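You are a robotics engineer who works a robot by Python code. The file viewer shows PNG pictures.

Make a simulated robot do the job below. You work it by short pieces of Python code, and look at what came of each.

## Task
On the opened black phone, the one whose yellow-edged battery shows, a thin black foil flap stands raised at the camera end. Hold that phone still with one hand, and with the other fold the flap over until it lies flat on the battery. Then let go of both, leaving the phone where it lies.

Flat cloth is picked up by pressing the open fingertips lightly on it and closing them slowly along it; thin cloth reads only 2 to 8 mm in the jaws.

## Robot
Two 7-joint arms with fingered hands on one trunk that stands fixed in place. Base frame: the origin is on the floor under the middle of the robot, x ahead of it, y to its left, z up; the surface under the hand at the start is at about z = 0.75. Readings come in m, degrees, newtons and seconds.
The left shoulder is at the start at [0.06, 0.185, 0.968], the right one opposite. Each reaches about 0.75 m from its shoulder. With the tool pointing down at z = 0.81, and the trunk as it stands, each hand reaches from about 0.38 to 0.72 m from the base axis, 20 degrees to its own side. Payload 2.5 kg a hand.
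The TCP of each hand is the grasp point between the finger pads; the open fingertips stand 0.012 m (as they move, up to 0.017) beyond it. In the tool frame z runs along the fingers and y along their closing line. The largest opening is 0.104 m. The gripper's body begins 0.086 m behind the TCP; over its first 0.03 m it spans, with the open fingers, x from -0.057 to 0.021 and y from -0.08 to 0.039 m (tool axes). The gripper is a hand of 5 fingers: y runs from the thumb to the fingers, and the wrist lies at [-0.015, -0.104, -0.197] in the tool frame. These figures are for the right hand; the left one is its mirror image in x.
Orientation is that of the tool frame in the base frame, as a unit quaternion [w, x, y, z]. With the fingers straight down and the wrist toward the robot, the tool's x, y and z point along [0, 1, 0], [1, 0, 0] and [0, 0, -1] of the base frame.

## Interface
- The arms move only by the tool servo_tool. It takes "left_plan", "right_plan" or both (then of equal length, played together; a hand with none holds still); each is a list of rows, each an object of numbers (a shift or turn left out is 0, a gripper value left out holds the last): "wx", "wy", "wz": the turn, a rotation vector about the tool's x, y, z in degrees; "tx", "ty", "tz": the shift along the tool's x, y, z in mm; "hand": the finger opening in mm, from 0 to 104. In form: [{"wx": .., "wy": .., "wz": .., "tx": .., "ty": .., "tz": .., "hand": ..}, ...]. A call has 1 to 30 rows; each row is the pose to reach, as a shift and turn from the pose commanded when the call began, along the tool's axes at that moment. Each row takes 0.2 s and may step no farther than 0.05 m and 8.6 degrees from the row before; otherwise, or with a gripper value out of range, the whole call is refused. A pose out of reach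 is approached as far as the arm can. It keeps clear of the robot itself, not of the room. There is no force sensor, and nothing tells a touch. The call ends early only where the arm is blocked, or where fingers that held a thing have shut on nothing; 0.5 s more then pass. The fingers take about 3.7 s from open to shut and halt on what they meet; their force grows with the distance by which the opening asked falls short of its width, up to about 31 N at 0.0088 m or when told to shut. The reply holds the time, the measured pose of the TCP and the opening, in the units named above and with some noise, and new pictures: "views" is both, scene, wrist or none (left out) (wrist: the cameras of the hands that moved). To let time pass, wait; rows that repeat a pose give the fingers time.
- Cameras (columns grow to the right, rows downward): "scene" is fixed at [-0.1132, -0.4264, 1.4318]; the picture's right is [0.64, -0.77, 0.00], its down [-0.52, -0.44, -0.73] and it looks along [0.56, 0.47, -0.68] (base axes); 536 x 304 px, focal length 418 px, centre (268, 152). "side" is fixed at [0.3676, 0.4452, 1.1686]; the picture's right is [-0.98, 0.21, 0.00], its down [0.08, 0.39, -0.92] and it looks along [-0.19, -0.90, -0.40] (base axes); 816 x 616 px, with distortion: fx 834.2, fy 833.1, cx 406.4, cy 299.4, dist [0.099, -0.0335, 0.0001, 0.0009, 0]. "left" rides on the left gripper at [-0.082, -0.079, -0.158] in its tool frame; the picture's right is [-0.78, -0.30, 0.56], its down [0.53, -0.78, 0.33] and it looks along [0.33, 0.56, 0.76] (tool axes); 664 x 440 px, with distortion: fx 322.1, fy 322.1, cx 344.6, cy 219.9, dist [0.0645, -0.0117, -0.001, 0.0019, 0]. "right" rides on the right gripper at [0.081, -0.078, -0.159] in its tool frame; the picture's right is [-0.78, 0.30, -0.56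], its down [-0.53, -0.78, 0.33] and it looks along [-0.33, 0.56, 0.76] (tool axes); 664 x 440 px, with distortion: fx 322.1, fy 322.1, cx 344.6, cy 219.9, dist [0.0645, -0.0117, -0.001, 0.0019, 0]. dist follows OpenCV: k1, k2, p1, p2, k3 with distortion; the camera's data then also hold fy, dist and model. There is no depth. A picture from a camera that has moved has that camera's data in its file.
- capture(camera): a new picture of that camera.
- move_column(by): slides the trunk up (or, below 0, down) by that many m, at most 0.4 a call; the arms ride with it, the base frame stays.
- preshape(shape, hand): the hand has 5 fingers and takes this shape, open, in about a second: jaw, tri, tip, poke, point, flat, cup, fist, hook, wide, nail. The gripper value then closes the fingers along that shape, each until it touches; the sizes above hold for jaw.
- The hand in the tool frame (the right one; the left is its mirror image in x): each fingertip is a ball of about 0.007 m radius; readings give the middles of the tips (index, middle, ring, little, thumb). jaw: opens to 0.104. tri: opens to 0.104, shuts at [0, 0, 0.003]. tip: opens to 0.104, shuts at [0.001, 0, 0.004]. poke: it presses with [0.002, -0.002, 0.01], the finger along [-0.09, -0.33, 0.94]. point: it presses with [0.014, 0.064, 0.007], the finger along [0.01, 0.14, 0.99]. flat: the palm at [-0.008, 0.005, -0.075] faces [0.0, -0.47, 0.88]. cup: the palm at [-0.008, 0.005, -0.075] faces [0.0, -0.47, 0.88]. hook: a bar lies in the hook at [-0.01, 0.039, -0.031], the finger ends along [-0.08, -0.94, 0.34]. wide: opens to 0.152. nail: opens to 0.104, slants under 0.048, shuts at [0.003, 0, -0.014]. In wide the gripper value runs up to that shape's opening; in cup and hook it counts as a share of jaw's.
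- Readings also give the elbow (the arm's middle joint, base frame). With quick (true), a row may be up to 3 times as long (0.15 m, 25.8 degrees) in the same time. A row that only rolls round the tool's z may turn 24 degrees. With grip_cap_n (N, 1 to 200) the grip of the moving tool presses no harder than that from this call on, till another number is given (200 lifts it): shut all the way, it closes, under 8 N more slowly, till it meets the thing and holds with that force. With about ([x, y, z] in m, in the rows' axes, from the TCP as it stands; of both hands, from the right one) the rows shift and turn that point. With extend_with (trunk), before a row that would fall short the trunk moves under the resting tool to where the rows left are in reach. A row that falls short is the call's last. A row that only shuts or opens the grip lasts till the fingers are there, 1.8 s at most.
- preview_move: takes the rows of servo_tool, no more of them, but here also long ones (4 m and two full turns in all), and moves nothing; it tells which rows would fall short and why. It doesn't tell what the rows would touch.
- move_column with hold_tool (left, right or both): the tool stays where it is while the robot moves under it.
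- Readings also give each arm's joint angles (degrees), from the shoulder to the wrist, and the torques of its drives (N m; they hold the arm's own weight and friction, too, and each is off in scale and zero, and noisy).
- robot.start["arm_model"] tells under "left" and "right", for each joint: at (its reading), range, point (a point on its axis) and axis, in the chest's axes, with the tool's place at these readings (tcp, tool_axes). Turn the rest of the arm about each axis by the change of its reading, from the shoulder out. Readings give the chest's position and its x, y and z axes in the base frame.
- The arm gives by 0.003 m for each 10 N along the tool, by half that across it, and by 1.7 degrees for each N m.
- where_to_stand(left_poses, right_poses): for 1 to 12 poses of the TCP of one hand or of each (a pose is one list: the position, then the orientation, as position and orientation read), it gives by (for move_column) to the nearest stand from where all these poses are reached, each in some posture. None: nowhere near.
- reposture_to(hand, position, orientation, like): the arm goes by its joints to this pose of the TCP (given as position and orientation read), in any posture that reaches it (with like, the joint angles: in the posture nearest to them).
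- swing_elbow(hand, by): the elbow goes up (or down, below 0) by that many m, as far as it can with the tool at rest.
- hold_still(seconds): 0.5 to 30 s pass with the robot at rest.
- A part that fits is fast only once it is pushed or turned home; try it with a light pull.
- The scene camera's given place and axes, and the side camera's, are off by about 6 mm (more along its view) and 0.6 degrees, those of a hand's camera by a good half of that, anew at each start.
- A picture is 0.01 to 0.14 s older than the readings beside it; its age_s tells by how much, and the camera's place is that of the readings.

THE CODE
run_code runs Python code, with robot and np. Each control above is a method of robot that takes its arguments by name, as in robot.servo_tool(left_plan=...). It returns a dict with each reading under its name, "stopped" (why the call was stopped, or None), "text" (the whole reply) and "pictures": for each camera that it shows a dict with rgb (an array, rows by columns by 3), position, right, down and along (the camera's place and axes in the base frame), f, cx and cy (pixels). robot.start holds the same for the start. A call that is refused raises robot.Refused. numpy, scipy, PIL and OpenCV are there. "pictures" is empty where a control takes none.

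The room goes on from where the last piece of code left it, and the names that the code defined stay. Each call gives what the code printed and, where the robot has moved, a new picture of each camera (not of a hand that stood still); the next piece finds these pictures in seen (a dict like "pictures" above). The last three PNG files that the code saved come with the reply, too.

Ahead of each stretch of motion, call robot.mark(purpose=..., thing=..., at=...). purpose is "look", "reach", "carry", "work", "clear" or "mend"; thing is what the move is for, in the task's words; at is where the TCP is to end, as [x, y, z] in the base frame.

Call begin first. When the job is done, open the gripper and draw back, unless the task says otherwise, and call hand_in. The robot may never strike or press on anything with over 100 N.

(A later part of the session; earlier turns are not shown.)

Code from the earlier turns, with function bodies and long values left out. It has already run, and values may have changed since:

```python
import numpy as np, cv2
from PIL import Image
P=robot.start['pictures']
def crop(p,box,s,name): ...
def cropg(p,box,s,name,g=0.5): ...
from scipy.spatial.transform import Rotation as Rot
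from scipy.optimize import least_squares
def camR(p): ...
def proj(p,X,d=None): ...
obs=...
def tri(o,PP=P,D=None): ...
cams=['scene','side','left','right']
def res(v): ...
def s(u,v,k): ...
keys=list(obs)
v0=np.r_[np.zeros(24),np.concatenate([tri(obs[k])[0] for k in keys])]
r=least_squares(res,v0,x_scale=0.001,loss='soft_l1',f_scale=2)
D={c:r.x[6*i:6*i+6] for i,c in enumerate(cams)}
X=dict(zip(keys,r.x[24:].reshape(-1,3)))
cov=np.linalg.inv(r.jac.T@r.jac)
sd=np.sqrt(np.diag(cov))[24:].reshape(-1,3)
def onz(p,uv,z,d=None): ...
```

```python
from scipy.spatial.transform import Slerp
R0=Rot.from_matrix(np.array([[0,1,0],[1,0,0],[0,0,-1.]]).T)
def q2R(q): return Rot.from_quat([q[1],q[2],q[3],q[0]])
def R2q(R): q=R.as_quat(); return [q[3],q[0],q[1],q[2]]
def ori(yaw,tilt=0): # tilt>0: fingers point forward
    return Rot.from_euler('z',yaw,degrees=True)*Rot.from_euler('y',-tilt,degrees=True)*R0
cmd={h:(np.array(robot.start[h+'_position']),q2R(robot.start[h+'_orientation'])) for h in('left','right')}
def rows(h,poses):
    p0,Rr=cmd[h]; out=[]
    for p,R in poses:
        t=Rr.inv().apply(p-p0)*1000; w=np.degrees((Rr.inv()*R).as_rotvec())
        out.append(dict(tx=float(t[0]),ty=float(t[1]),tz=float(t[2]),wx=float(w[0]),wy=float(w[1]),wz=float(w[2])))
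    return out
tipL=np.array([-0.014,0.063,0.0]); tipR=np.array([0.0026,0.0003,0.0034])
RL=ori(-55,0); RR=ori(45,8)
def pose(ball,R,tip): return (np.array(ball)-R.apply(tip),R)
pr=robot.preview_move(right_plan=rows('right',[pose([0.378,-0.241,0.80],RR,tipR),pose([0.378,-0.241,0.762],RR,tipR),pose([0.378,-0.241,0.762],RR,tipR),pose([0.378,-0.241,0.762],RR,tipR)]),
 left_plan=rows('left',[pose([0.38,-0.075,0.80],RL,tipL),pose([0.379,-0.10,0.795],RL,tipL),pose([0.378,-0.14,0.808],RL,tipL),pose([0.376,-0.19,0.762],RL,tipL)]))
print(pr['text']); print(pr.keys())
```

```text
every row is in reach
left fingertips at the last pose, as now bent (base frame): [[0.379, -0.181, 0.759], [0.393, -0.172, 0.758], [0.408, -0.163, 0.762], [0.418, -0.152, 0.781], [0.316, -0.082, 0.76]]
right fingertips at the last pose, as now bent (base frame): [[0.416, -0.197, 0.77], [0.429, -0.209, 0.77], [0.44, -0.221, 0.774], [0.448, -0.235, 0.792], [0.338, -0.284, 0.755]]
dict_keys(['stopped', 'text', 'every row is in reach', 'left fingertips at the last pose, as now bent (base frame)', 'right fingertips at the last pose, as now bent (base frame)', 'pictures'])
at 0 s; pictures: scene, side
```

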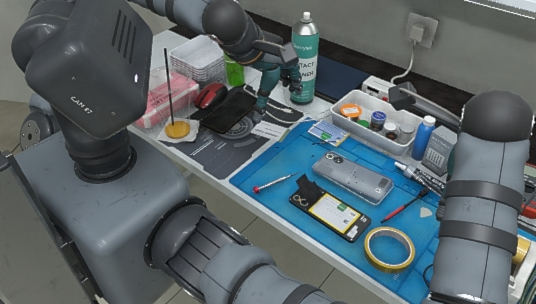

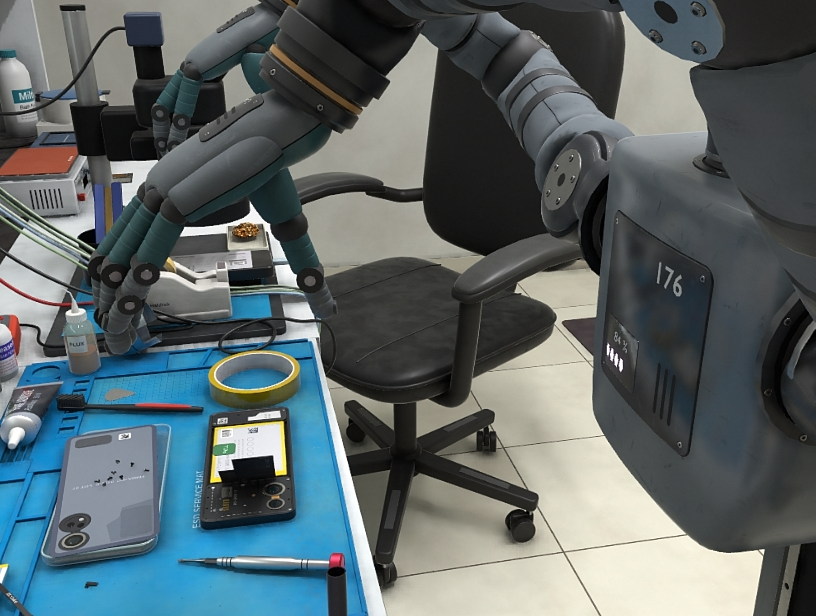

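```python
pR,_=pose([0.378,-0.241,0.764],RR,tipR)
robot.mark(purpose='reach',thing='opened black phone',at=[float(v) for v in pR])
a=robot.preshape(shape='poke',hand='right')
b=robot.preshape(shape='point',hand='left')
print(b['text'])
```

```text
clock: 3.2
left_position: [0.3819, -0.0332, 0.9595]
left_orientation: [-0.001, 0.707, 0.708, 0.0]
left_finger_gap: 0.0
left_shape: point
left_fingertips: [[-0.0137, 0.0606, 0.0003], [0.0094, -0.0071, -0.056], [0.0248, -0.0101, -0.0592], [0.0386, -0.0111, -0.0613], [-0.0178, 0.0387, -0.025]]
left_joint angles: [141.9, 14.7, -101.0, 105.6, -77.9, 79.5, -91.5]
left_joint torques: [7.36, 1.42, 3.29, -3.32, -0.71, -0.08, 0.02]
left_elbow: [0.2259, 0.2362, 1.1777]
right_position: [0.3663, -0.3772, 0.9762]
right_orientation: [-0.001, 0.707, 0.707, 0.0]
right_finger_gap: 0.0002
right_shape: poke
right_fingertips: [[0.002, -0.0015, 0.0035], [-0.0087, -0.0052, -0.0469], [-0.0248, -0.0073, -0.0552], [-0.0368, -0.0087, -0.061], [0.0067, -0.0026, -0.0413]]
right_joint angles: [22.3, 103.0, 14.1, 104.5, 101.9, -86.0, 17.3]
right_joint torques: [2.62, 8.26, 4.04, -0.43, -0.15, 0.78, 0.0]
right_elbow: [0.0501, -0.4466, 1.0344]
trunk travel left (down, up): [-0.523, 0.327]
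chest position: [0.0022, -0.003, 0.9676]
chest axes: [[1.0, 0.0, -0.0025], [0.0, 1.0, 0.002], [0.0025, -0.002, 1.0]]
at 3 s; pictures: scene, right, left, side
```

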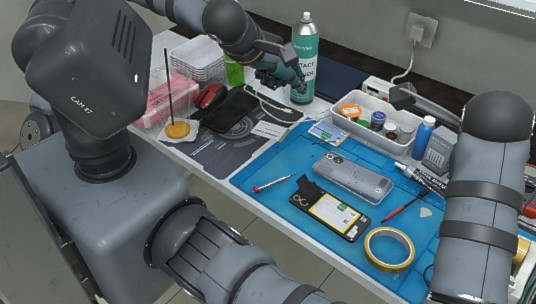

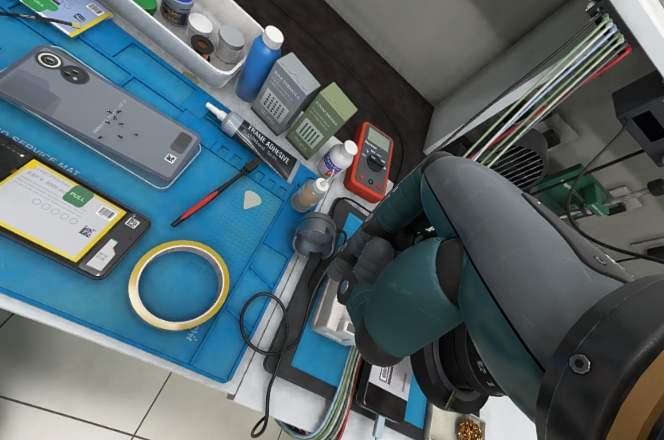

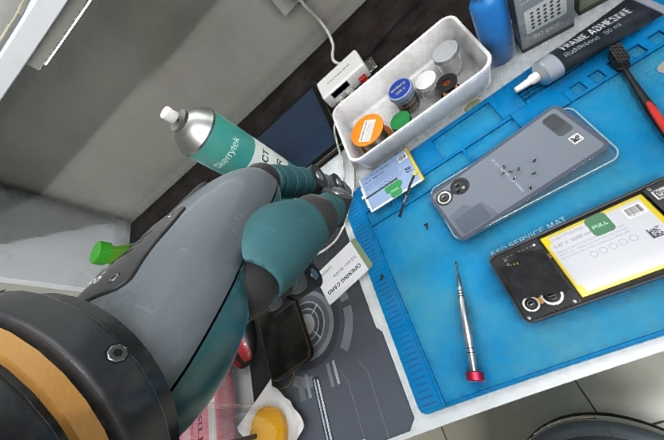

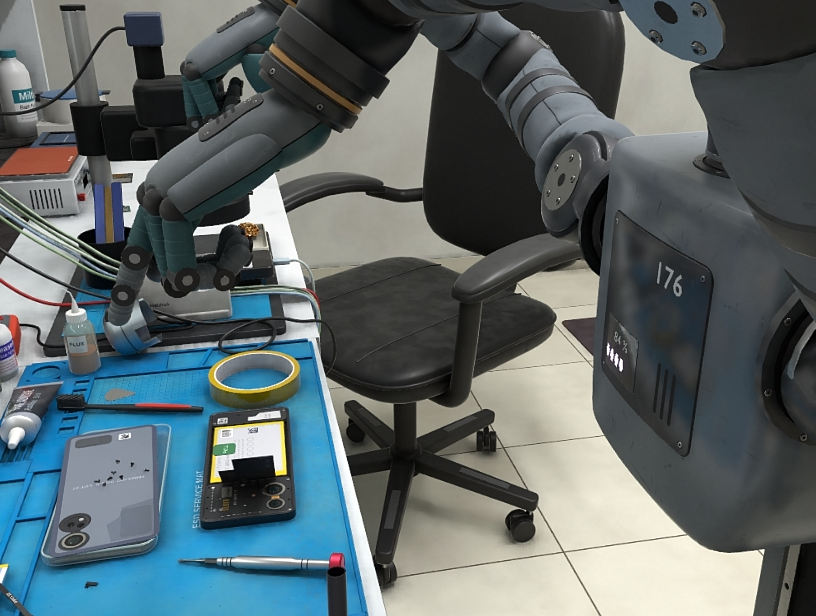

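```python
tipL=np.array([-0.0137,0.0606,0.0003]); tipR=np.array([0.002,-0.0015,0.0035]); tips={'left':tipL,'right':tipR}
RL=ori(-55,8); RR=ori(45,10)
for h in cmd:
    cmd[h]=(np.mean([x[h+'_position'] for x in (robot.start,a,b)],0),q2R(b[h+'_orientation']))
def ball(h): p,R=cmd[h]; return p+R.apply(tips[h])
def mball(r,h): return np.array(r[h+'_position'])+q2R(r[h+'_orientation']).apply(r[h+'_fingertips'][0])
def curve(h,ctrl,end,R1,n):
    b0=ball(h); sl=Slerp([0,1],Rot.concatenate([cmd[h][1],R1])); out=[]
    end=np.array(end); ctrl=(b0+end)/2 if ctrl is None else np.array(ctrl)
    for i in range(1,n+1):
        u=i/n; t=u*u*(3-2*u)
        out.append(pose((1-t)**2*b0+2*t*(1-t)*ctrl+t*t*end,sl(t),tips[h]))
    return out
log=[]
def go(views='both',**plans):
    r=robot.servo_tool(views=views,**{h+'_plan':rows(h,p) for h,p in plans.items()})
    for h,p in plans.items(): cmd[h]=p[-1]
    log.append(r)
    print('stopped:',r['stopped'])
    for h in('left','right'):
        print(h,'ball cmd',ball(h).round(4),'meas',mball(r,h).round(4),'tcp err mm',((np.array(r[h+'_position'])-cmd[h][0])*1000).round(1),'tip',r[h+'_fingertips'][0])
        print('   q',r[h+'_joint angles'],'tau',r[h+'_joint torques'],'elbow',r[h+'_elbow'])
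    return r
pl=curve('left',[0.385,-0.06,0.86],[0.380,-0.078,0.795],RL,13)
prr=curve('right',[0.378,-0.25,0.87],[0.378,-0.241,0.780],RR,13)
pv=robot.preview_move(left_plan=rows('left',pl),right_plan=rows('right',prr)); print(pv['text'])
if 'every row is in reach' in pv['text']:
    robot.mark(purpose='reach',thing='opened black phone and its foil flap',at=[float(v) for v in prr[-1][0]])
    r1=go(left=pl,right=prr); print(r1['text'])
```

```text
every row is in reach
left fingertips at the last pose, as now bent (base frame): [[0.379, -0.078, 0.794], [0.355, -0.003, 0.841], [0.365, 0.009, 0.843], [0.374, 0.017, 0.845], [0.362, -0.059, 0.817]]
right fingertips at the last pose, as now bent (base frame): [[0.378, -0.24, 0.781], [0.378, -0.256, 0.829], [0.386, -0.27, 0.837], [0.392, -0.281, 0.842], [0.368, -0.243, 0.824]]
stopped: None
left ball cmd [ 0.38  -0.078  0.795] meas [ 0.3805 -0.0803  0.7962] tcp err mm [-0.8 -0.3  0.1] tip [-0.0137, 0.0631, 0.0]
   q [116.4, 37.3, -117.6, 133.2, -124.5, 36.1, -117.7] tau [8.14, -0.13, 4.6, -1.06, -0.34, -0.47, 0.0] elbow [0.2666, 0.3317, 1.0628]
right ball cmd [ 0.378 -0.241  0.78 ] meas [ 0.378  -0.2392  0.7806] tcp err mm [-0.   1.8  0.6] tip [0.002, -0.0015, 0.0035]
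   q [3.3, 54.5, 18.8, 124.1, 84.9, -81.5, -18.7] tau [3.45, 6.04, 3.68, 1.81, 0.32, 0.86, 0.02] elbow [0.0865, -0.4081, 0.8165]
clock: 6.8
left_position: [0.356, -0.0213, 0.787]
left_orientation: [0.07, 0.951, 0.299, 0.021]
left_finger_gap: 0.096
left_shape: point
left_fingertips: [[-0.0137, 0.0631, 0.0], [0.0096, -0.0071, -0.0578], [0.0252, -0.009, -0.0633], [0.0371, -0.0089, -0.0672], [-0.0174, 0.031, -0.0268]]
left_joint angles: [116.4, 37.3, -117.6, 133.2, -124.5, 36.1, -117.7]
left_joint torques: [8.14, -0.13, 4.6, -1.06, -0.34, -0.47, 0.0]
left_elbow: [0.2666, 0.3317, 1.0628]
right_position: [0.38, -0.24, 0.7843]
right_orientation: [0.034, 0.382, 0.92, 0.082]
right_finger_gap: 0.0002
right_shape: poke
right_fingertips: [[0.002, -0.0015, 0.0035], [-0.0087, -0.0052, -0.0469], [-0.0248, -0.0073, -0.0552], [-0.0368, -0.0087, -0.061], [0.0067, -0.0026, -0.0413]]
right_joint angles: [3.3, 54.5, 18.8, 124.1, 84.9, -81.5, -18.7]
right_joint torques: [3.45, 6.04, 3.68, 1.81, 0.32, 0.86, 0.02]
right_elbow: [0.0865, -0.4081, 0.8165]
left joints allow a turn about the tool's z of: [10.0, -330.0]
right joints allow a turn about the tool's z of: [60.0, -180.0]
trunk travel left (down, up): [-0.523, 0.327]
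chest position: [0.002, -0.001, 0.9671]
chest axes: [[1.0, 0.0, -0.0028], [0.0, 1.0, 0.0011], [0.0028, -0.0011, 1.0]]
at 7 s; pictures: scene, right, left, side
```

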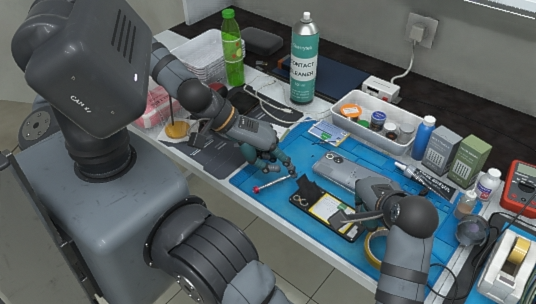

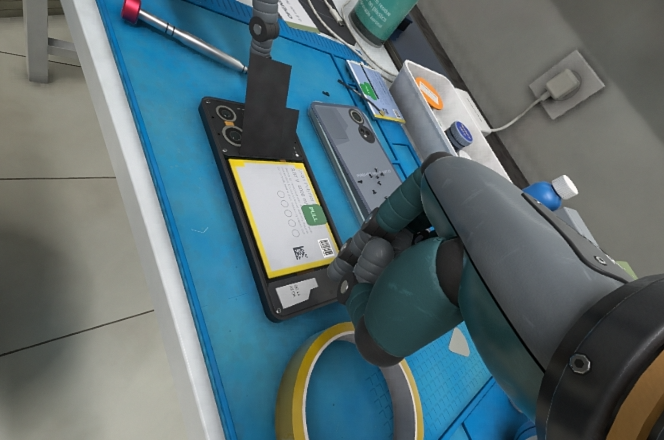

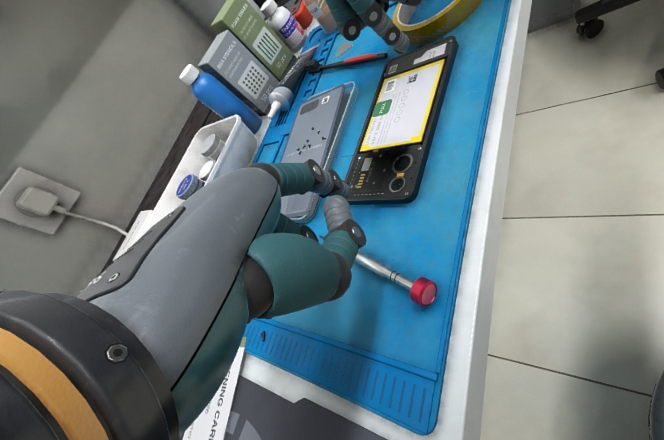

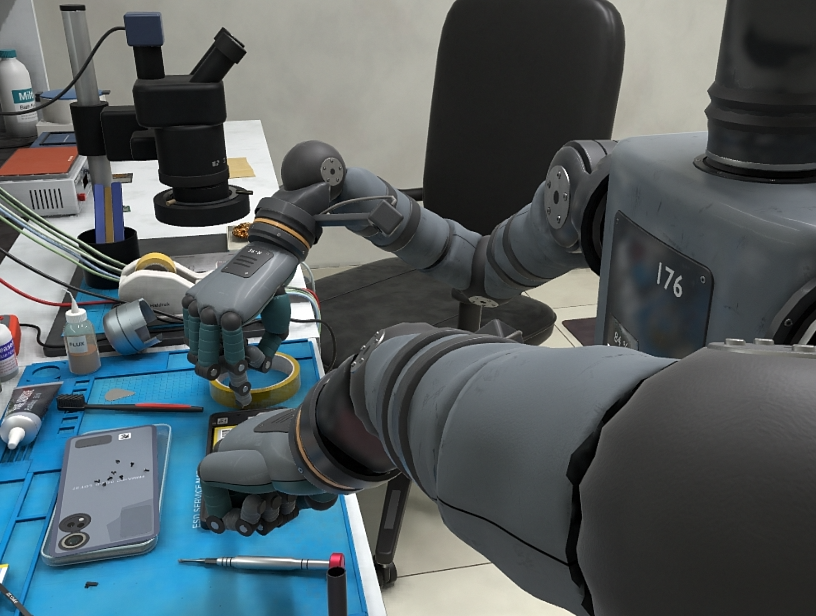

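```python
P1={k:v for k,v in seen.items()}
cropg(P1['right'],(180,30,360,330),4,'a.png',0.7)
cropg(P1['left'],(320,20,480,220),6,'b.png',0.6)
cropg(P1['scene'],(130,20,400,260),4,'c.png',0.8)
AM=robot.start['arm_model']
def fk(h,q,r=r1):
    m=AM[h]; pts=np.array(m['point']); ax=np.array(m['axis']); tcp=np.array(m['tcp']); T=np.array(m['tool_axes'])
    pts=pts.copy(); ax=ax.copy()
    for i in range(7):
        R=Rot.from_rotvec(ax[i]/np.linalg.norm(ax[i])*np.radians(q[i]-m['at'][i]))
        if i<6:
            pts[i+1:]=R.apply(pts[i+1:]-pts[i])+pts[i]; ax[i+1:]=R.apply(ax[i+1:])
        tcp=R.apply(tcp-pts[i])+pts[i]; T=R.apply(T)
    C=np.array(r['chest axes']); c=np.array(r['chest position'])
    return pts@C+c,ax@C,tcp@C+c,Rot.from_matrix((T@C).T)
def jac(h,q,at=None):
    pts,ax,tcp,R=fk(h,q); at=tcp if at is None else at
    return np.r_[np.cross(ax,at-pts).T,ax.T]
def follow(h,q,poses):
    q=np.array(q,float); out=[]
    for p,R in poses:
        for it in range(30):
            pts,ax,tcp,Rc=fk(h,q); e=np.r_[p-tcp,(R*Rc.inv()).as_rotvec()]
            q+=np.degrees(np.linalg.pinv(jac(h,q))@e)*0.3
        out.append((q.copy(),fk(h,q)[0]))
    return out
print(fk('left',r1['left_joint angles'])[2],r1['left_position'])
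o=follow('left',robot.start['left_joint angles'],pl); print(o[-1][0].round(1),o[-1][1][3].round(3))
rod=np.array([0.351,0.239,0.986])
arc=[pose([0.378,-0.14-0.05*np.cos(t),0.7575+0.05*np.sin(t)],RL,tipL) for t in np.radians(np.linspace(140,8,10))]
def dseg(p,a,b): t=np.clip((p-a)@(b-a)/((b-a)@(b-a)),0,1); return np.linalg.norm(p-a-t*(b-a))
for q,pts in follow('left',r1['left_joint angles'],arc): print(q.round(0),pts[3].round(3),round(min(dseg(rod,pts[3],pts[4]),dseg(rod,pts[4],pts[5])),3))
```

```text
[ 0.35268087 -0.01954516  0.78772005] [0.356, -0.0213, 0.787]
[ 117.    36.2 -118.2  131.7 -122.9   35.3 -118.5] [0.267 0.331 1.062]
[ 114.   31. -115.  130. -126.   38. -114.] [0.284 0.309 1.056] 0.066
[ 115.   29. -114.  129. -124.   39. -114.] [0.285 0.3   1.063] 0.073
[ 116.   26. -113.  127. -122.   39. -113.] [0.288 0.29  1.068] 0.079
[ 116.   24. -112.  126. -121.   40. -112.] [0.292 0.277 1.07 ] 0.083
[ 115.   21. -111.  124. -121.   41. -111.] [0.297 0.265 1.07 ] 0.086
[ 114.   18. -110.  122. -122.   41. -110.] [0.302 0.252 1.067] 0.085
[ 112.   16. -110.  120. -124.   42. -108.] [0.307 0.24  1.062] 0.082
[ 111.   13. -110.  119. -126.   43. -107.] [0.312 0.23  1.054] 0.077
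[ 109.   12. -111.  118. -128.   43. -105.] [0.316 0.223 1.045] 0.07
[ 106.   11. -111.  117. -131.   44. -104.] [0.32  0.218 1.035] 0.062
at 7 s; pictures: a.png, b.png, c.png
```

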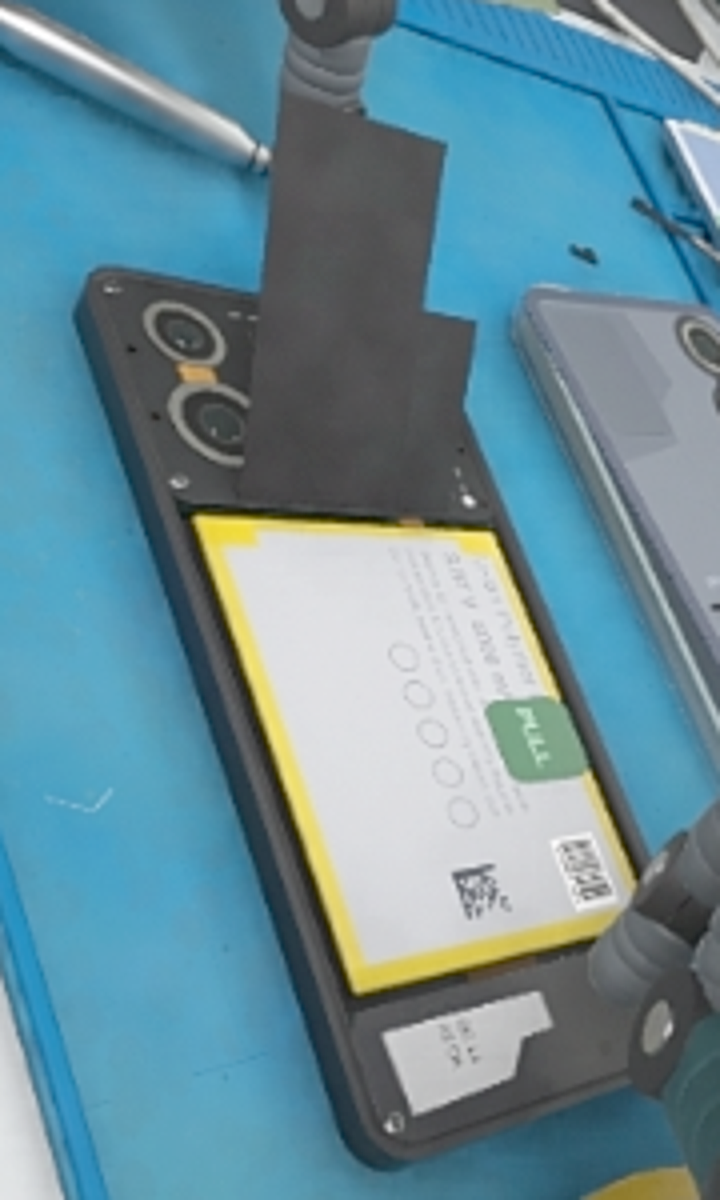

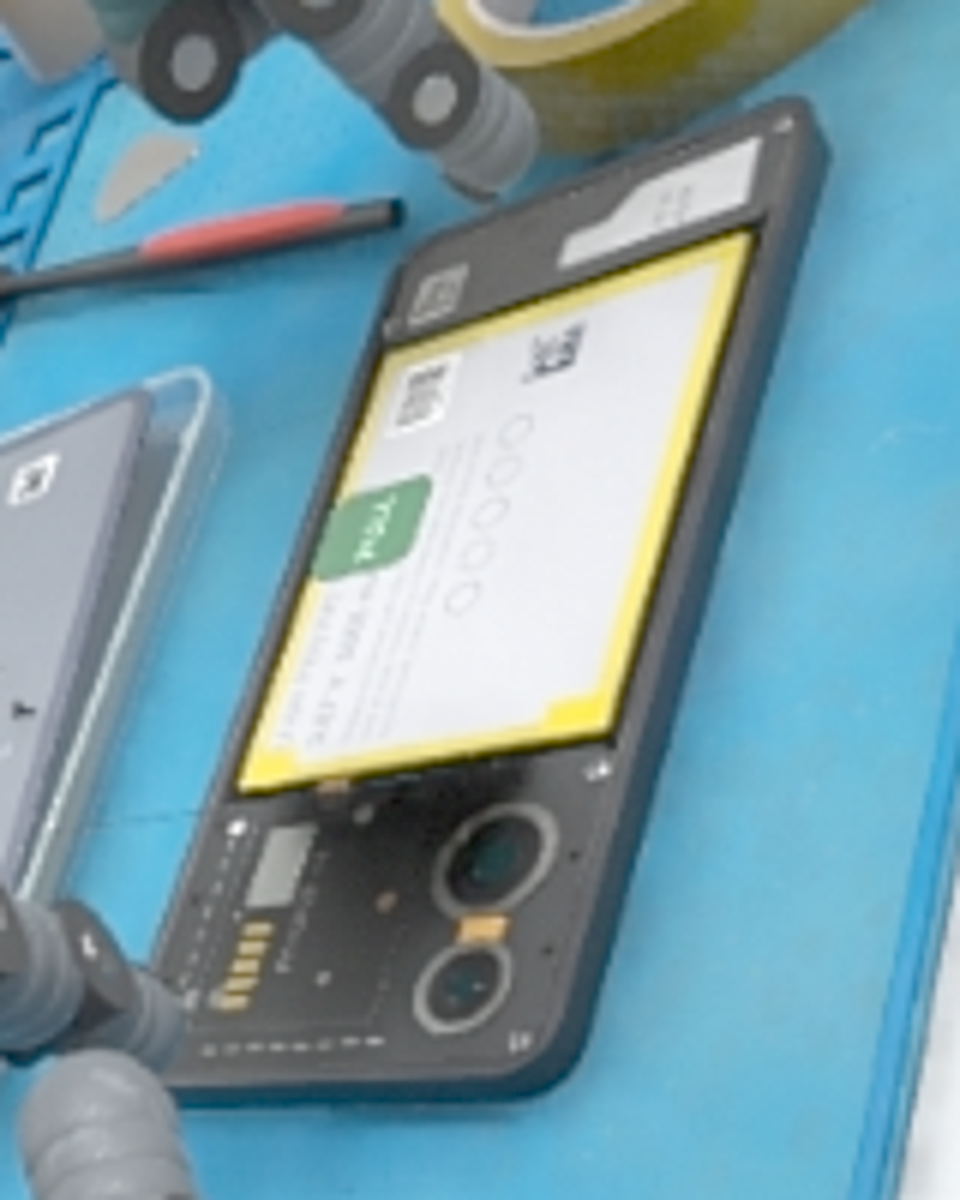

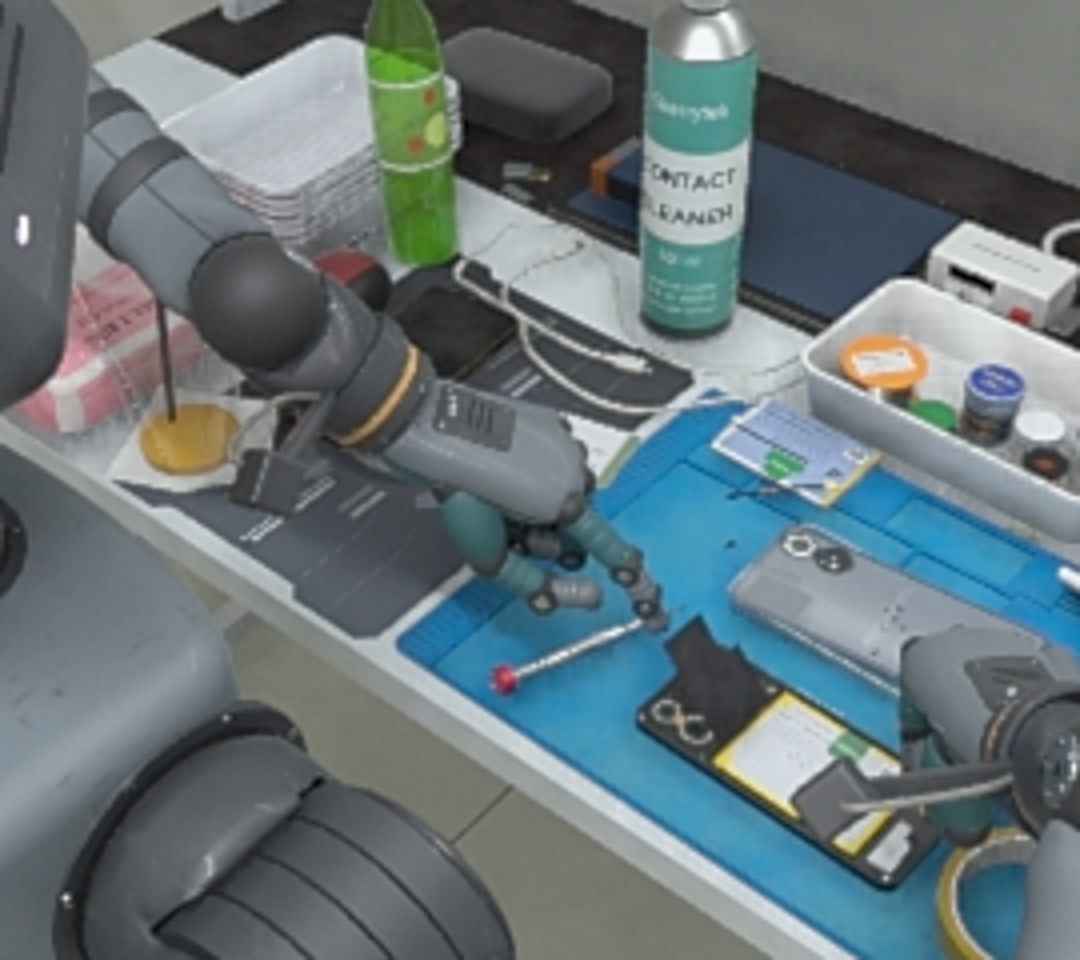

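```python
V=dict(P); V['right1']=P1['right']; V['left1']=P1['left']
def rr(u,v): return (180+u/4,30+v/4)
def ll(u,v): return (320+u/6,20+v/6)
add={'A':(rr(494,532),ll(238,793)),'B':(rr(191,514),ll(609,732)),'C':(None,ll(386,353)),'D':(rr(356,996),ll(756,229)),
's1':(rr(468,501),ll(236,828)),'s2':(rr(179,481),ll(598,769)),'s3':(rr(112,289),ll(520,1042)),'s4':(rr(394,1123),ll(784,125)),
'dm':(rr(482,892),ll(555,353)),'pull':(rr(537,739),ll(371,527)),'lens':(rr(184,334),ll(462,989)),
'f_top_far':(rr(446,144),None),'f_top_near':(rr(281,92),None),'f_step':(rr(476,321),None),'h_near':(rr(238,497),None),'brush':(None,ll(403,211)),'gqr':(None,ll(34,479))}
for k,(a_,b_) in add.items():
    if a_: obs[k]['right1']=a_
    if b_: obs[k]['left1']=b_
extra=['right','left','right1','left1']
def res2(v):
    D={c:v[6*i:6*i+6] for i,c in enumerate(cams)}; E={c:v[24+6*i:30+6*i] for i,c in enumerate(extra)}; X=v[48:].reshape(-1,3); r=[]
    for k,x in zip(keys,X):
        for c,uv in obs[k].items(): r+=list((proj(V[c],x,D[c.rstrip('1')]+E.get(c,0))[0]-uv)/0.5)
    for c in cams:
        s=1 if c in('scene','side') else 0.55
        r+=list(D[c][:3]/(np.array([.0035,.0035,.006])*s))+list(D[c][3:]/(np.radians(.4)*s))
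    for c in extra: r+=list(E[c][:3]/0.0004)+list(E[c][3:]/np.radians(.08))
    return np.array(r)
v0=np.r_[r.x[:24],np.zeros(24),r.x[24:]]
r2=least_squares(res2,v0,x_scale=0.001,loss='soft_l1',f_scale=2)
D={c:r2.x[6*i:6*i+6] for i,c in enumerate(cams)}; X=dict(zip(keys,r2.x[48:].reshape(-1,3)))
sd=np.sqrt(np.diag(np.linalg.inv(r2.jac.T@r2.jac)))[48:].reshape(-1,3)
print(r2.cost)
for k,s_ in list(zip(keys,sd))[:18]: print(k,X[k].round(4),(s_*1000).round(1))
for yaw,tilt in [(-55,8),(-55,0),(-45,8),(-45,4),(-45,0),(-40,4)]:
    ts=np.radians(np.linspace(140,8,10))
    arc=[pose([0.378,-0.14-0.05*np.cos(t),0.7575+0.05*np.sin(t)],ori(-55+(yaw+55)*(i+1)/10,8+(tilt-8)*(i+1)/10),tipL) for i,t in enumerate(ts)]
    print(yaw,tilt,[round(min(dseg(rod,pts[3],pts[4]),dseg(rod,pts[4],pts[5]),dseg(rod,pts[2],pts[3])),3) for q,pts in follow('left',r1['left_joint angles'],[cmd['left']]+arc)])
```

```text
38.830991267224505
A [ 0.4111 -0.1433  0.7574] [0.8 1.  1.8]
B [ 0.3488 -0.1405  0.7576] [0.8 0.9 1.7]
C [ 0.4074 -0.2278  0.7579] [0.9 1.  1.9]
D [ 0.3453 -0.2256  0.7577] [0.8 1.  1.8]
s1 [ 0.4085 -0.136   0.7576] [0.8 0.9 1.8]
s2 [ 0.3487 -0.1342  0.758 ] [0.8 0.9 1.7]
s3 [ 0.3504 -0.0944  0.7578] [0.8 0.9 1.7]
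s4 [ 0.3439 -0.2447  0.7579] [0.9 1.  1.8]
qr [ 0.4003 -0.2381  0.7579] [0.9 1.1 1.9]
dm [ 0.3737 -0.2148  0.758 ] [0.9 1.  1.8]
pull [ 0.3989 -0.1892  0.7584] [0.8 1.  1.8]
lens [ 0.3605 -0.1028  0.7584] [0.8 0.9 1.7]
f_top_far [ 0.3905 -0.0988  0.8063] [0.8 0.9 1.7]
f_top_near [ 0.3601 -0.0976  0.8062] [0.8 1.  1.7]
f_step [ 0.4016 -0.1167  0.7856] [0.8 0.9 1.7]
h_far [ 0.4008 -0.139   0.7572] [0.9 1.  1.8]
h_near [ 0.3583 -0.1369  0.7578] [0.8 1.  1.8]
sd_tip [ 0.4324 -0.0613  0.7514] [0.9 1.  1.8]
-55 8 [np.float64(0.071), np.float64(0.066), np.float64(0.073), np.float64(0.079), np.float64(0.083), np.float64(0.086), np.float64(0.085), np.float64(0.083), np.float64(0.077), np.float64(0.07), np.float64(0.062)]
-55 0 [np.float64(0.071), np.float64(0.069), np.float64(0.079), np.float64(0.089), np.float64(0.097), np.float64(0.103), np.float64(0.107), np.float64(0.108), np.float64(0.107), np.float64(0.105), np.float64(0.101)]
-45 8 [np.float64(0.071), np.float64(0.067), np.float64(0.073), np.float64(0.08), np.float64(0.085), np.float64(0.087), np.float64(0.087), np.float64(0.085), np.float64(0.081), np.float64(0.077), np.float64(0.073)]
-45 4 [np.float64(0.071), np.float64(0.068), np.float64(0.076), np.float64(0.085), np.float64(0.092), np.float64(0.096), np.float64(0.098), np.float64(0.098), np.float64(0.096), np.float64(0.094), np.float64(0.091)]
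-45 0 [np.float64(0.071), np.float64(0.069), np.float64(0.079), np.float64(0.09), np.float64(0.098), np.float64(0.105), np.float64(0.109), np.float64(0.11), np.float64(0.11), np.float64(0.109), np.float64(0.108)]
-40 4 [np.float64(0.071), np.float64(0.068), np.float64(0.077), np.float64(0.085), np.float64(0.092), np.float64(0.097), np.float64(0.1), np.float64(0.1), np.float64(0.1), np.float64(0.099), np.float64(0.099)]
at 7 s; pictures: none, as the robot has not moved
```

```python
def force(r,r0,h):
    J=jac(h,r[h+'_joint angles'],mball(r,h))[:3]
    dt=np.array(r[h+'_joint torques'])-np.array(r0[h+'_joint torques'])
    return (-np.linalg.lstsq(J.T,dt,rcond=None)[0]).round(1)
p=curve('right',None,[0.377,-0.2405,0.763],RR,5)
robot.mark(purpose='reach',thing='opened black phone',at=[float(v) for v in p[-1][0]])
r2_=go(right=p); print(force(r2_,r1,'right'))
c=robot.capture(camera='left'); print(c.keys())
cropg(c['pictures']['left'],(320,0,480,220),5,'b.png',0.7)
```

```text
stopped: None
left ball cmd [ 0.38  -0.078  0.795] meas [ 0.3803 -0.0801  0.7962] tcp err mm [-1.  -0.1  0.1] tip [-0.0137, 0.0631, 0.0]
   q [116.3, 37.2, -117.7, 133.1, -124.5, 36.1, -117.8] tau [7.29, -0.98, 4.73, -1.24, -0.39, -0.51, 0.0] elbow [0.2655, 0.3313, 1.0607]
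right ball cmd [ 0.377  -0.2405  0.763 ] meas [ 0.3761 -0.2382  0.7663] tcp err mm [0.8 1.8 2.6] tip [0.0035, -0.0022, 0.0026]
   q [0.6, 52.7, 19.0, 123.9, 83.2, -79.9, -21.0] tau [2.36, 6.11, 2.33, 1.26, -0.08, 0.13, -0.07] elbow [0.0803, -0.4069, 0.8091]
[0.2 0.4 4.3]
dict_keys(['stopped', 'text', 'taken', 'pictures'])
at 8 s; pictures: scene, right, side, b.png
```

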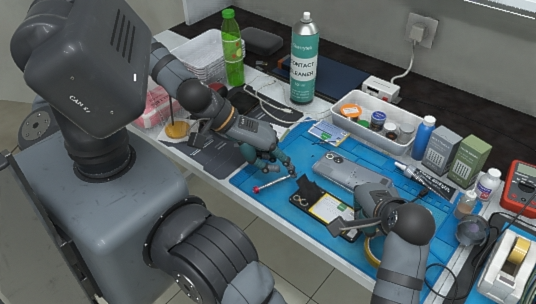

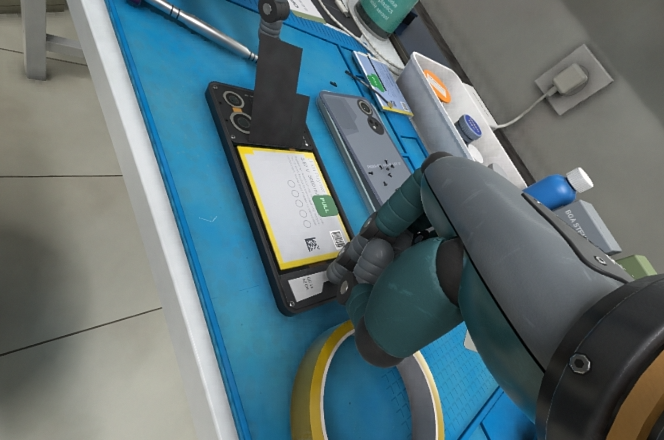

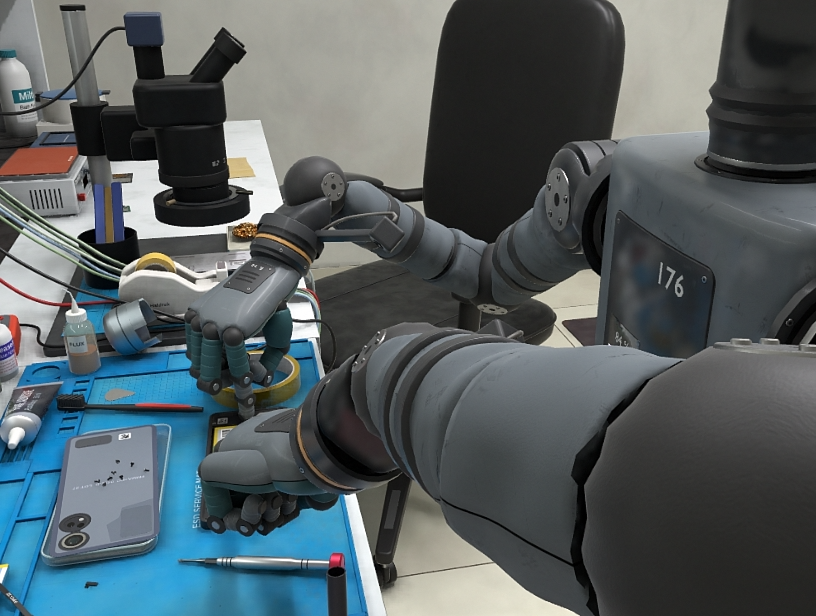

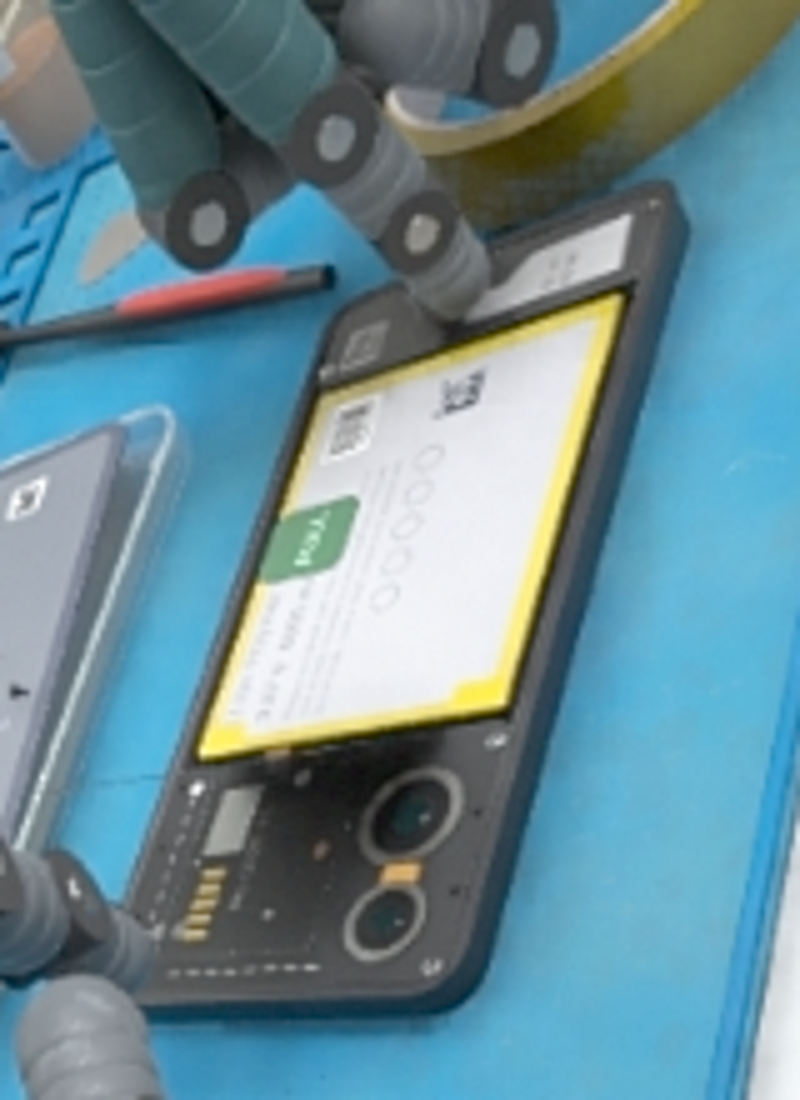

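```python
from scipy.interpolate import CubicSpline
tipL=np.array([-0.0137,0.0631,0.0]); tips['left']=tipL
Hy,Hz=-0.1378,0.7585
def onarc(phi,rho):
    d=rho*np.cos(np.radians(phi)); return np.array([0.3755-0.042*d,Hy-d,Hz+rho*np.sin(np.radians(phi))])
def spline(h,pts,R1,n,ease=0.6):
    pts=np.array([ball(h)]+list(pts)); s_=np.r_[0,np.cumsum(np.linalg.norm(np.diff(pts,axis=0),axis=1))]; cs=CubicSpline(s_/s_[-1],pts,bc_type='natural')
    sl=Slerp([0,1],Rot.concatenate([cmd[h][1],R1])); out=[]
    for i in range(1,n+1):
        u=i/n; t=min(1,ease*u*u*(3-2*u)+(1-ease)*u); out.append(pose(cs(t),sl(t),tips[h]))
    return out
p=spline('left',[onarc(140,0.059),onarc(125,0.0555),onarc(109,0.0525),onarc(90,0.051),onarc(72,0.050),onarc(55,0.0495)],ori(-55,2),14)
print([round(float(min(dseg(rod,pts[3],pts[4]),dseg(rod,pts[4],pts[5]))),3) for q,pts in follow('left',r2_['left_joint angles'],p)])
pv=robot.preview_move(left_plan=rows('left',p)); print(pv['text'])
if 'every row is in reach' in pv['text']:
    robot.mark(purpose='work',thing='black foil flap',at=[float(v) for v in p[-1][0]])
    r3=go(left=p)
    c=robot.capture(camera='right')
    cropg(c['pictures']['right'],(170,0,420,330),3,'a.png',0.7)
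    cropg(r3['pictures']['left'],(280,60,520,320),4,'b.png',0.7)
```

```text
[0.072, 0.073, 0.075, 0.079, 0.085, 0.09, 0.095, 0.1, 0.104, 0.107, 0.109, 0.11, 0.111, 0.111]
every row is in reach
left fingertips at the last pose, as now bent (base frame): [[0.373, -0.166, 0.799], [0.351, -0.093, 0.854], [0.362, -0.083, 0.859], [0.372, -0.076, 0.863], [0.35, -0.141, 0.825]]
stopped: None
left ball cmd [ 0.3743 -0.1662  0.799 ] meas [ 0.373  -0.167   0.7992] tcp err mm [-1.4 -0.8 -0.1] tip [-0.0137, 0.0631, 0.0]
   q [118.7, 13.8, -111.5, 118.8, -109.7, 40.5, -114.9] tau [8.77, 0.81, 4.9, -1.68, -0.4, -0.27, 0.03] elbow [0.2973, 0.2307, 1.0873]
right ball cmd [ 0.377  -0.2405  0.763 ] meas [ 0.3811 -0.2358  0.7663] tcp err mm [0.5 0.5 3.2] tip [0.0024, 0.0039, 0.0044]
   q [0.8, 52.9, 19.1, 123.9, 83.3, -80.1, -20.8] tau [1.54, 5.24, 2.18, 1.54, -0.08, 0.44, -0.1] elbow [0.08, -0.4037, 0.8103]
at 11 s; pictures: scene, left, side, a.png, b.png
```

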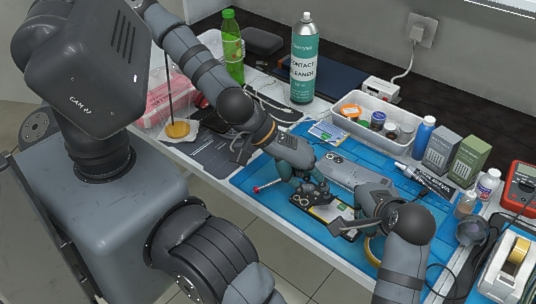

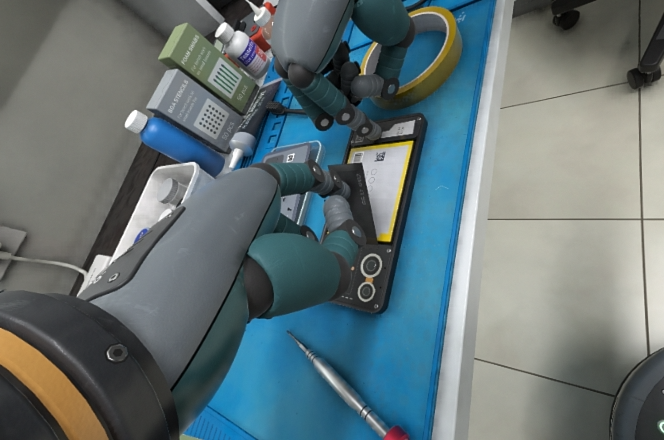

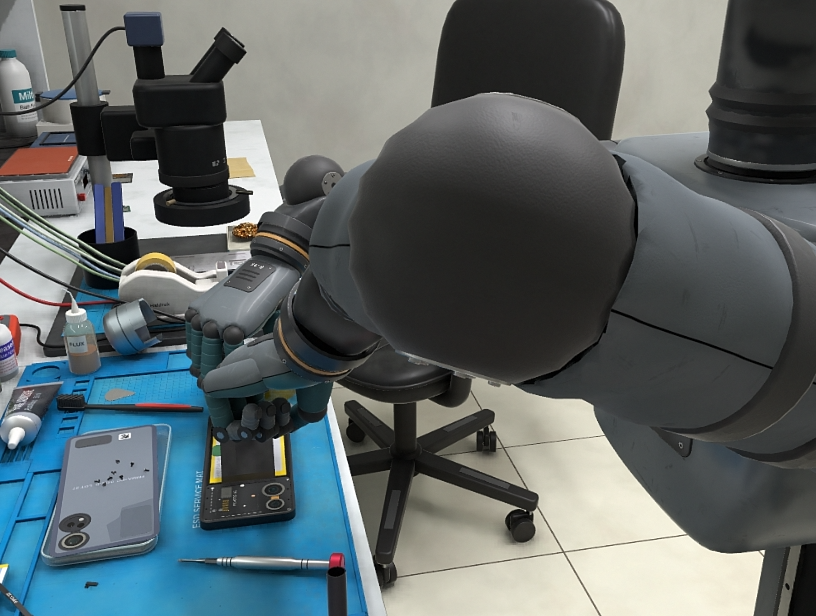

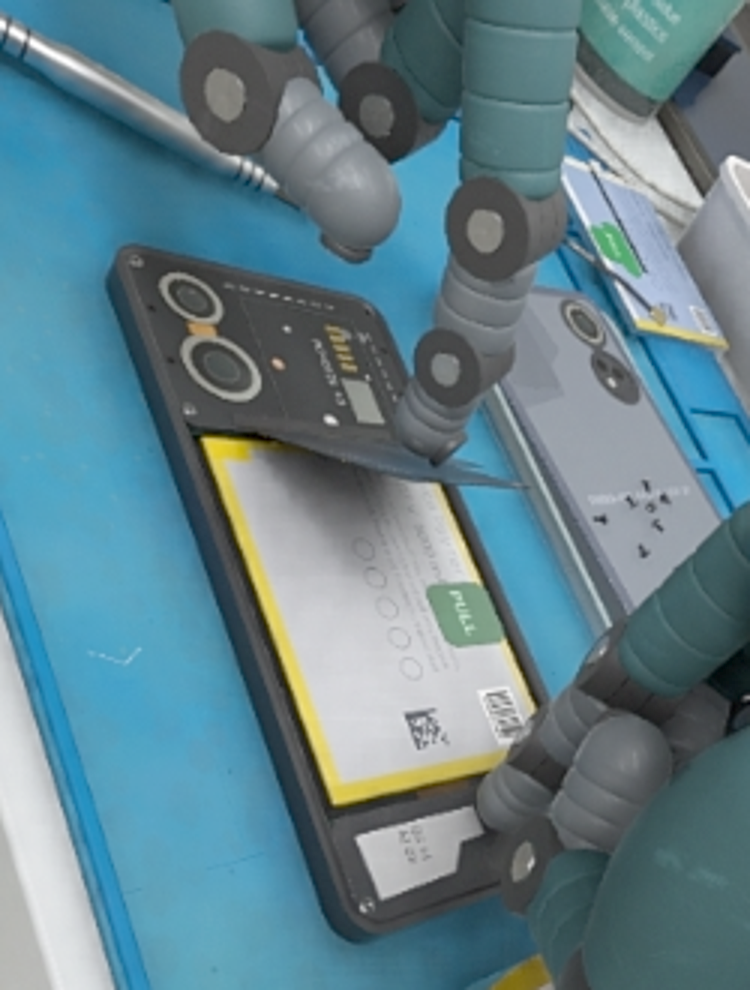

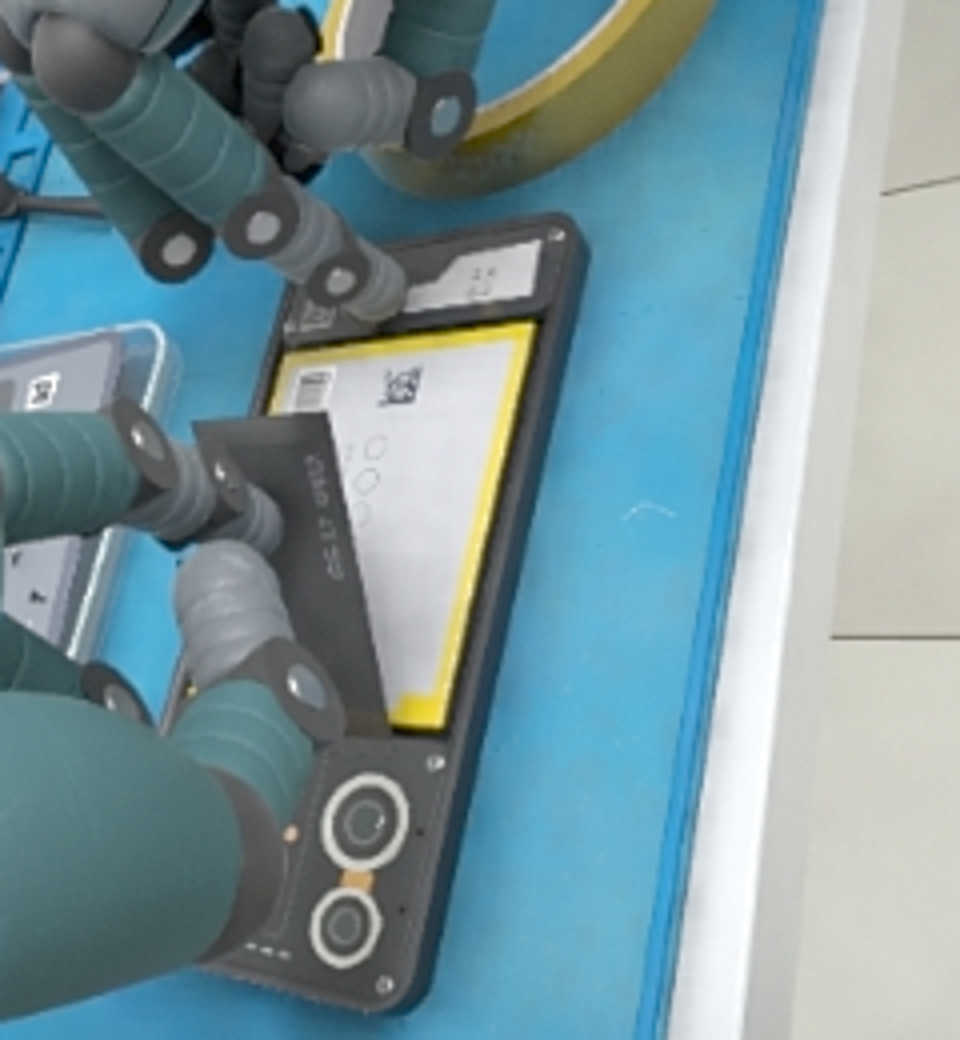

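```python
end=onarc(8,0.048); end[2]=0.7632
p=spline('left',[onarc(40,0.049),onarc(24,0.048),end],ori(-55,0),9)
print([round(float(min(dseg(rod,pts[3],pts[4]),dseg(rod,pts[2],pts[3]))),3) for q,pts in follow('left',r3['left_joint angles'],p)])
pv=robot.preview_move(left_plan=rows('left',p)); print(pv['text'])
if 'every row is in reach' in pv['text']:
    robot.mark(purpose='work',thing='black foil flap',at=[float(v) for v in p[-1][0]])
    r4=go(left=p); print(force(r4,r3,'left'),force(r4,r1,'right'))
    c=robot.capture(camera='right')
    cropg(c['pictures']['right'],(190,60,390,330),4,'a.png',0.7)
    cropg(r4['pictures']['left'],(280,60,480,300),4,'b.png',0.7)
    cropg(r4['pictures']['side'],(170,380,330,550),6,'c.png',0.7)
```

```text
[0.112, 0.111, 0.111, 0.11, 0.108, 0.106, 0.104, 0.103, 0.102]
every row is in reach
left fingertips at the last pose, as now bent (base frame): [[0.372, -0.185, 0.763], [0.351, -0.114, 0.821], [0.362, -0.104, 0.826], [0.372, -0.097, 0.83], [0.35, -0.161, 0.79]]
stopped: None
left ball cmd [ 0.3735 -0.1853  0.7632] meas [ 0.373  -0.1856  0.7653] tcp err mm [-0.4 -0.2  1.7] tip [-0.0137, 0.0631, 0.0]
   q [114.1, 7.6, -112.9, 113.7, -112.5, 40.9, -113.1] tau [7.35, 1.37, 3.85, -1.35, -0.34, -0.22, 0.01] elbow [0.311, 0.2022, 1.0704]
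right ball cmd [ 0.377  -0.2405  0.763 ] meas [ 0.3799 -0.237   0.7662] tcp err mm [0.8 0.9 3. ] tip [0.0023, 0.0018, 0.0039]
   q [0.6, 52.7, 19.2, 124.1, 83.2, -80.0, -20.8] tau [1.28, 5.92, 2.01, 1.57, 0.12, 0.0, -0.07] elbow [0.0804, -0.403, 0.8093]
[-0.3 -0.8  2.5] [ 1.9 -0.1  5.3]
Traceback (most recent call last):
  File "code12", line 12, in <module>
    cropg(r4['pictures']['side'],(170,380,330,550),6,'c.png',0.7)
          ~~~~~~~~~~~~~~^^^^^^^^
KeyError: 'side'
at 14 s; pictures: scene, left, side, a.png, b.png
```

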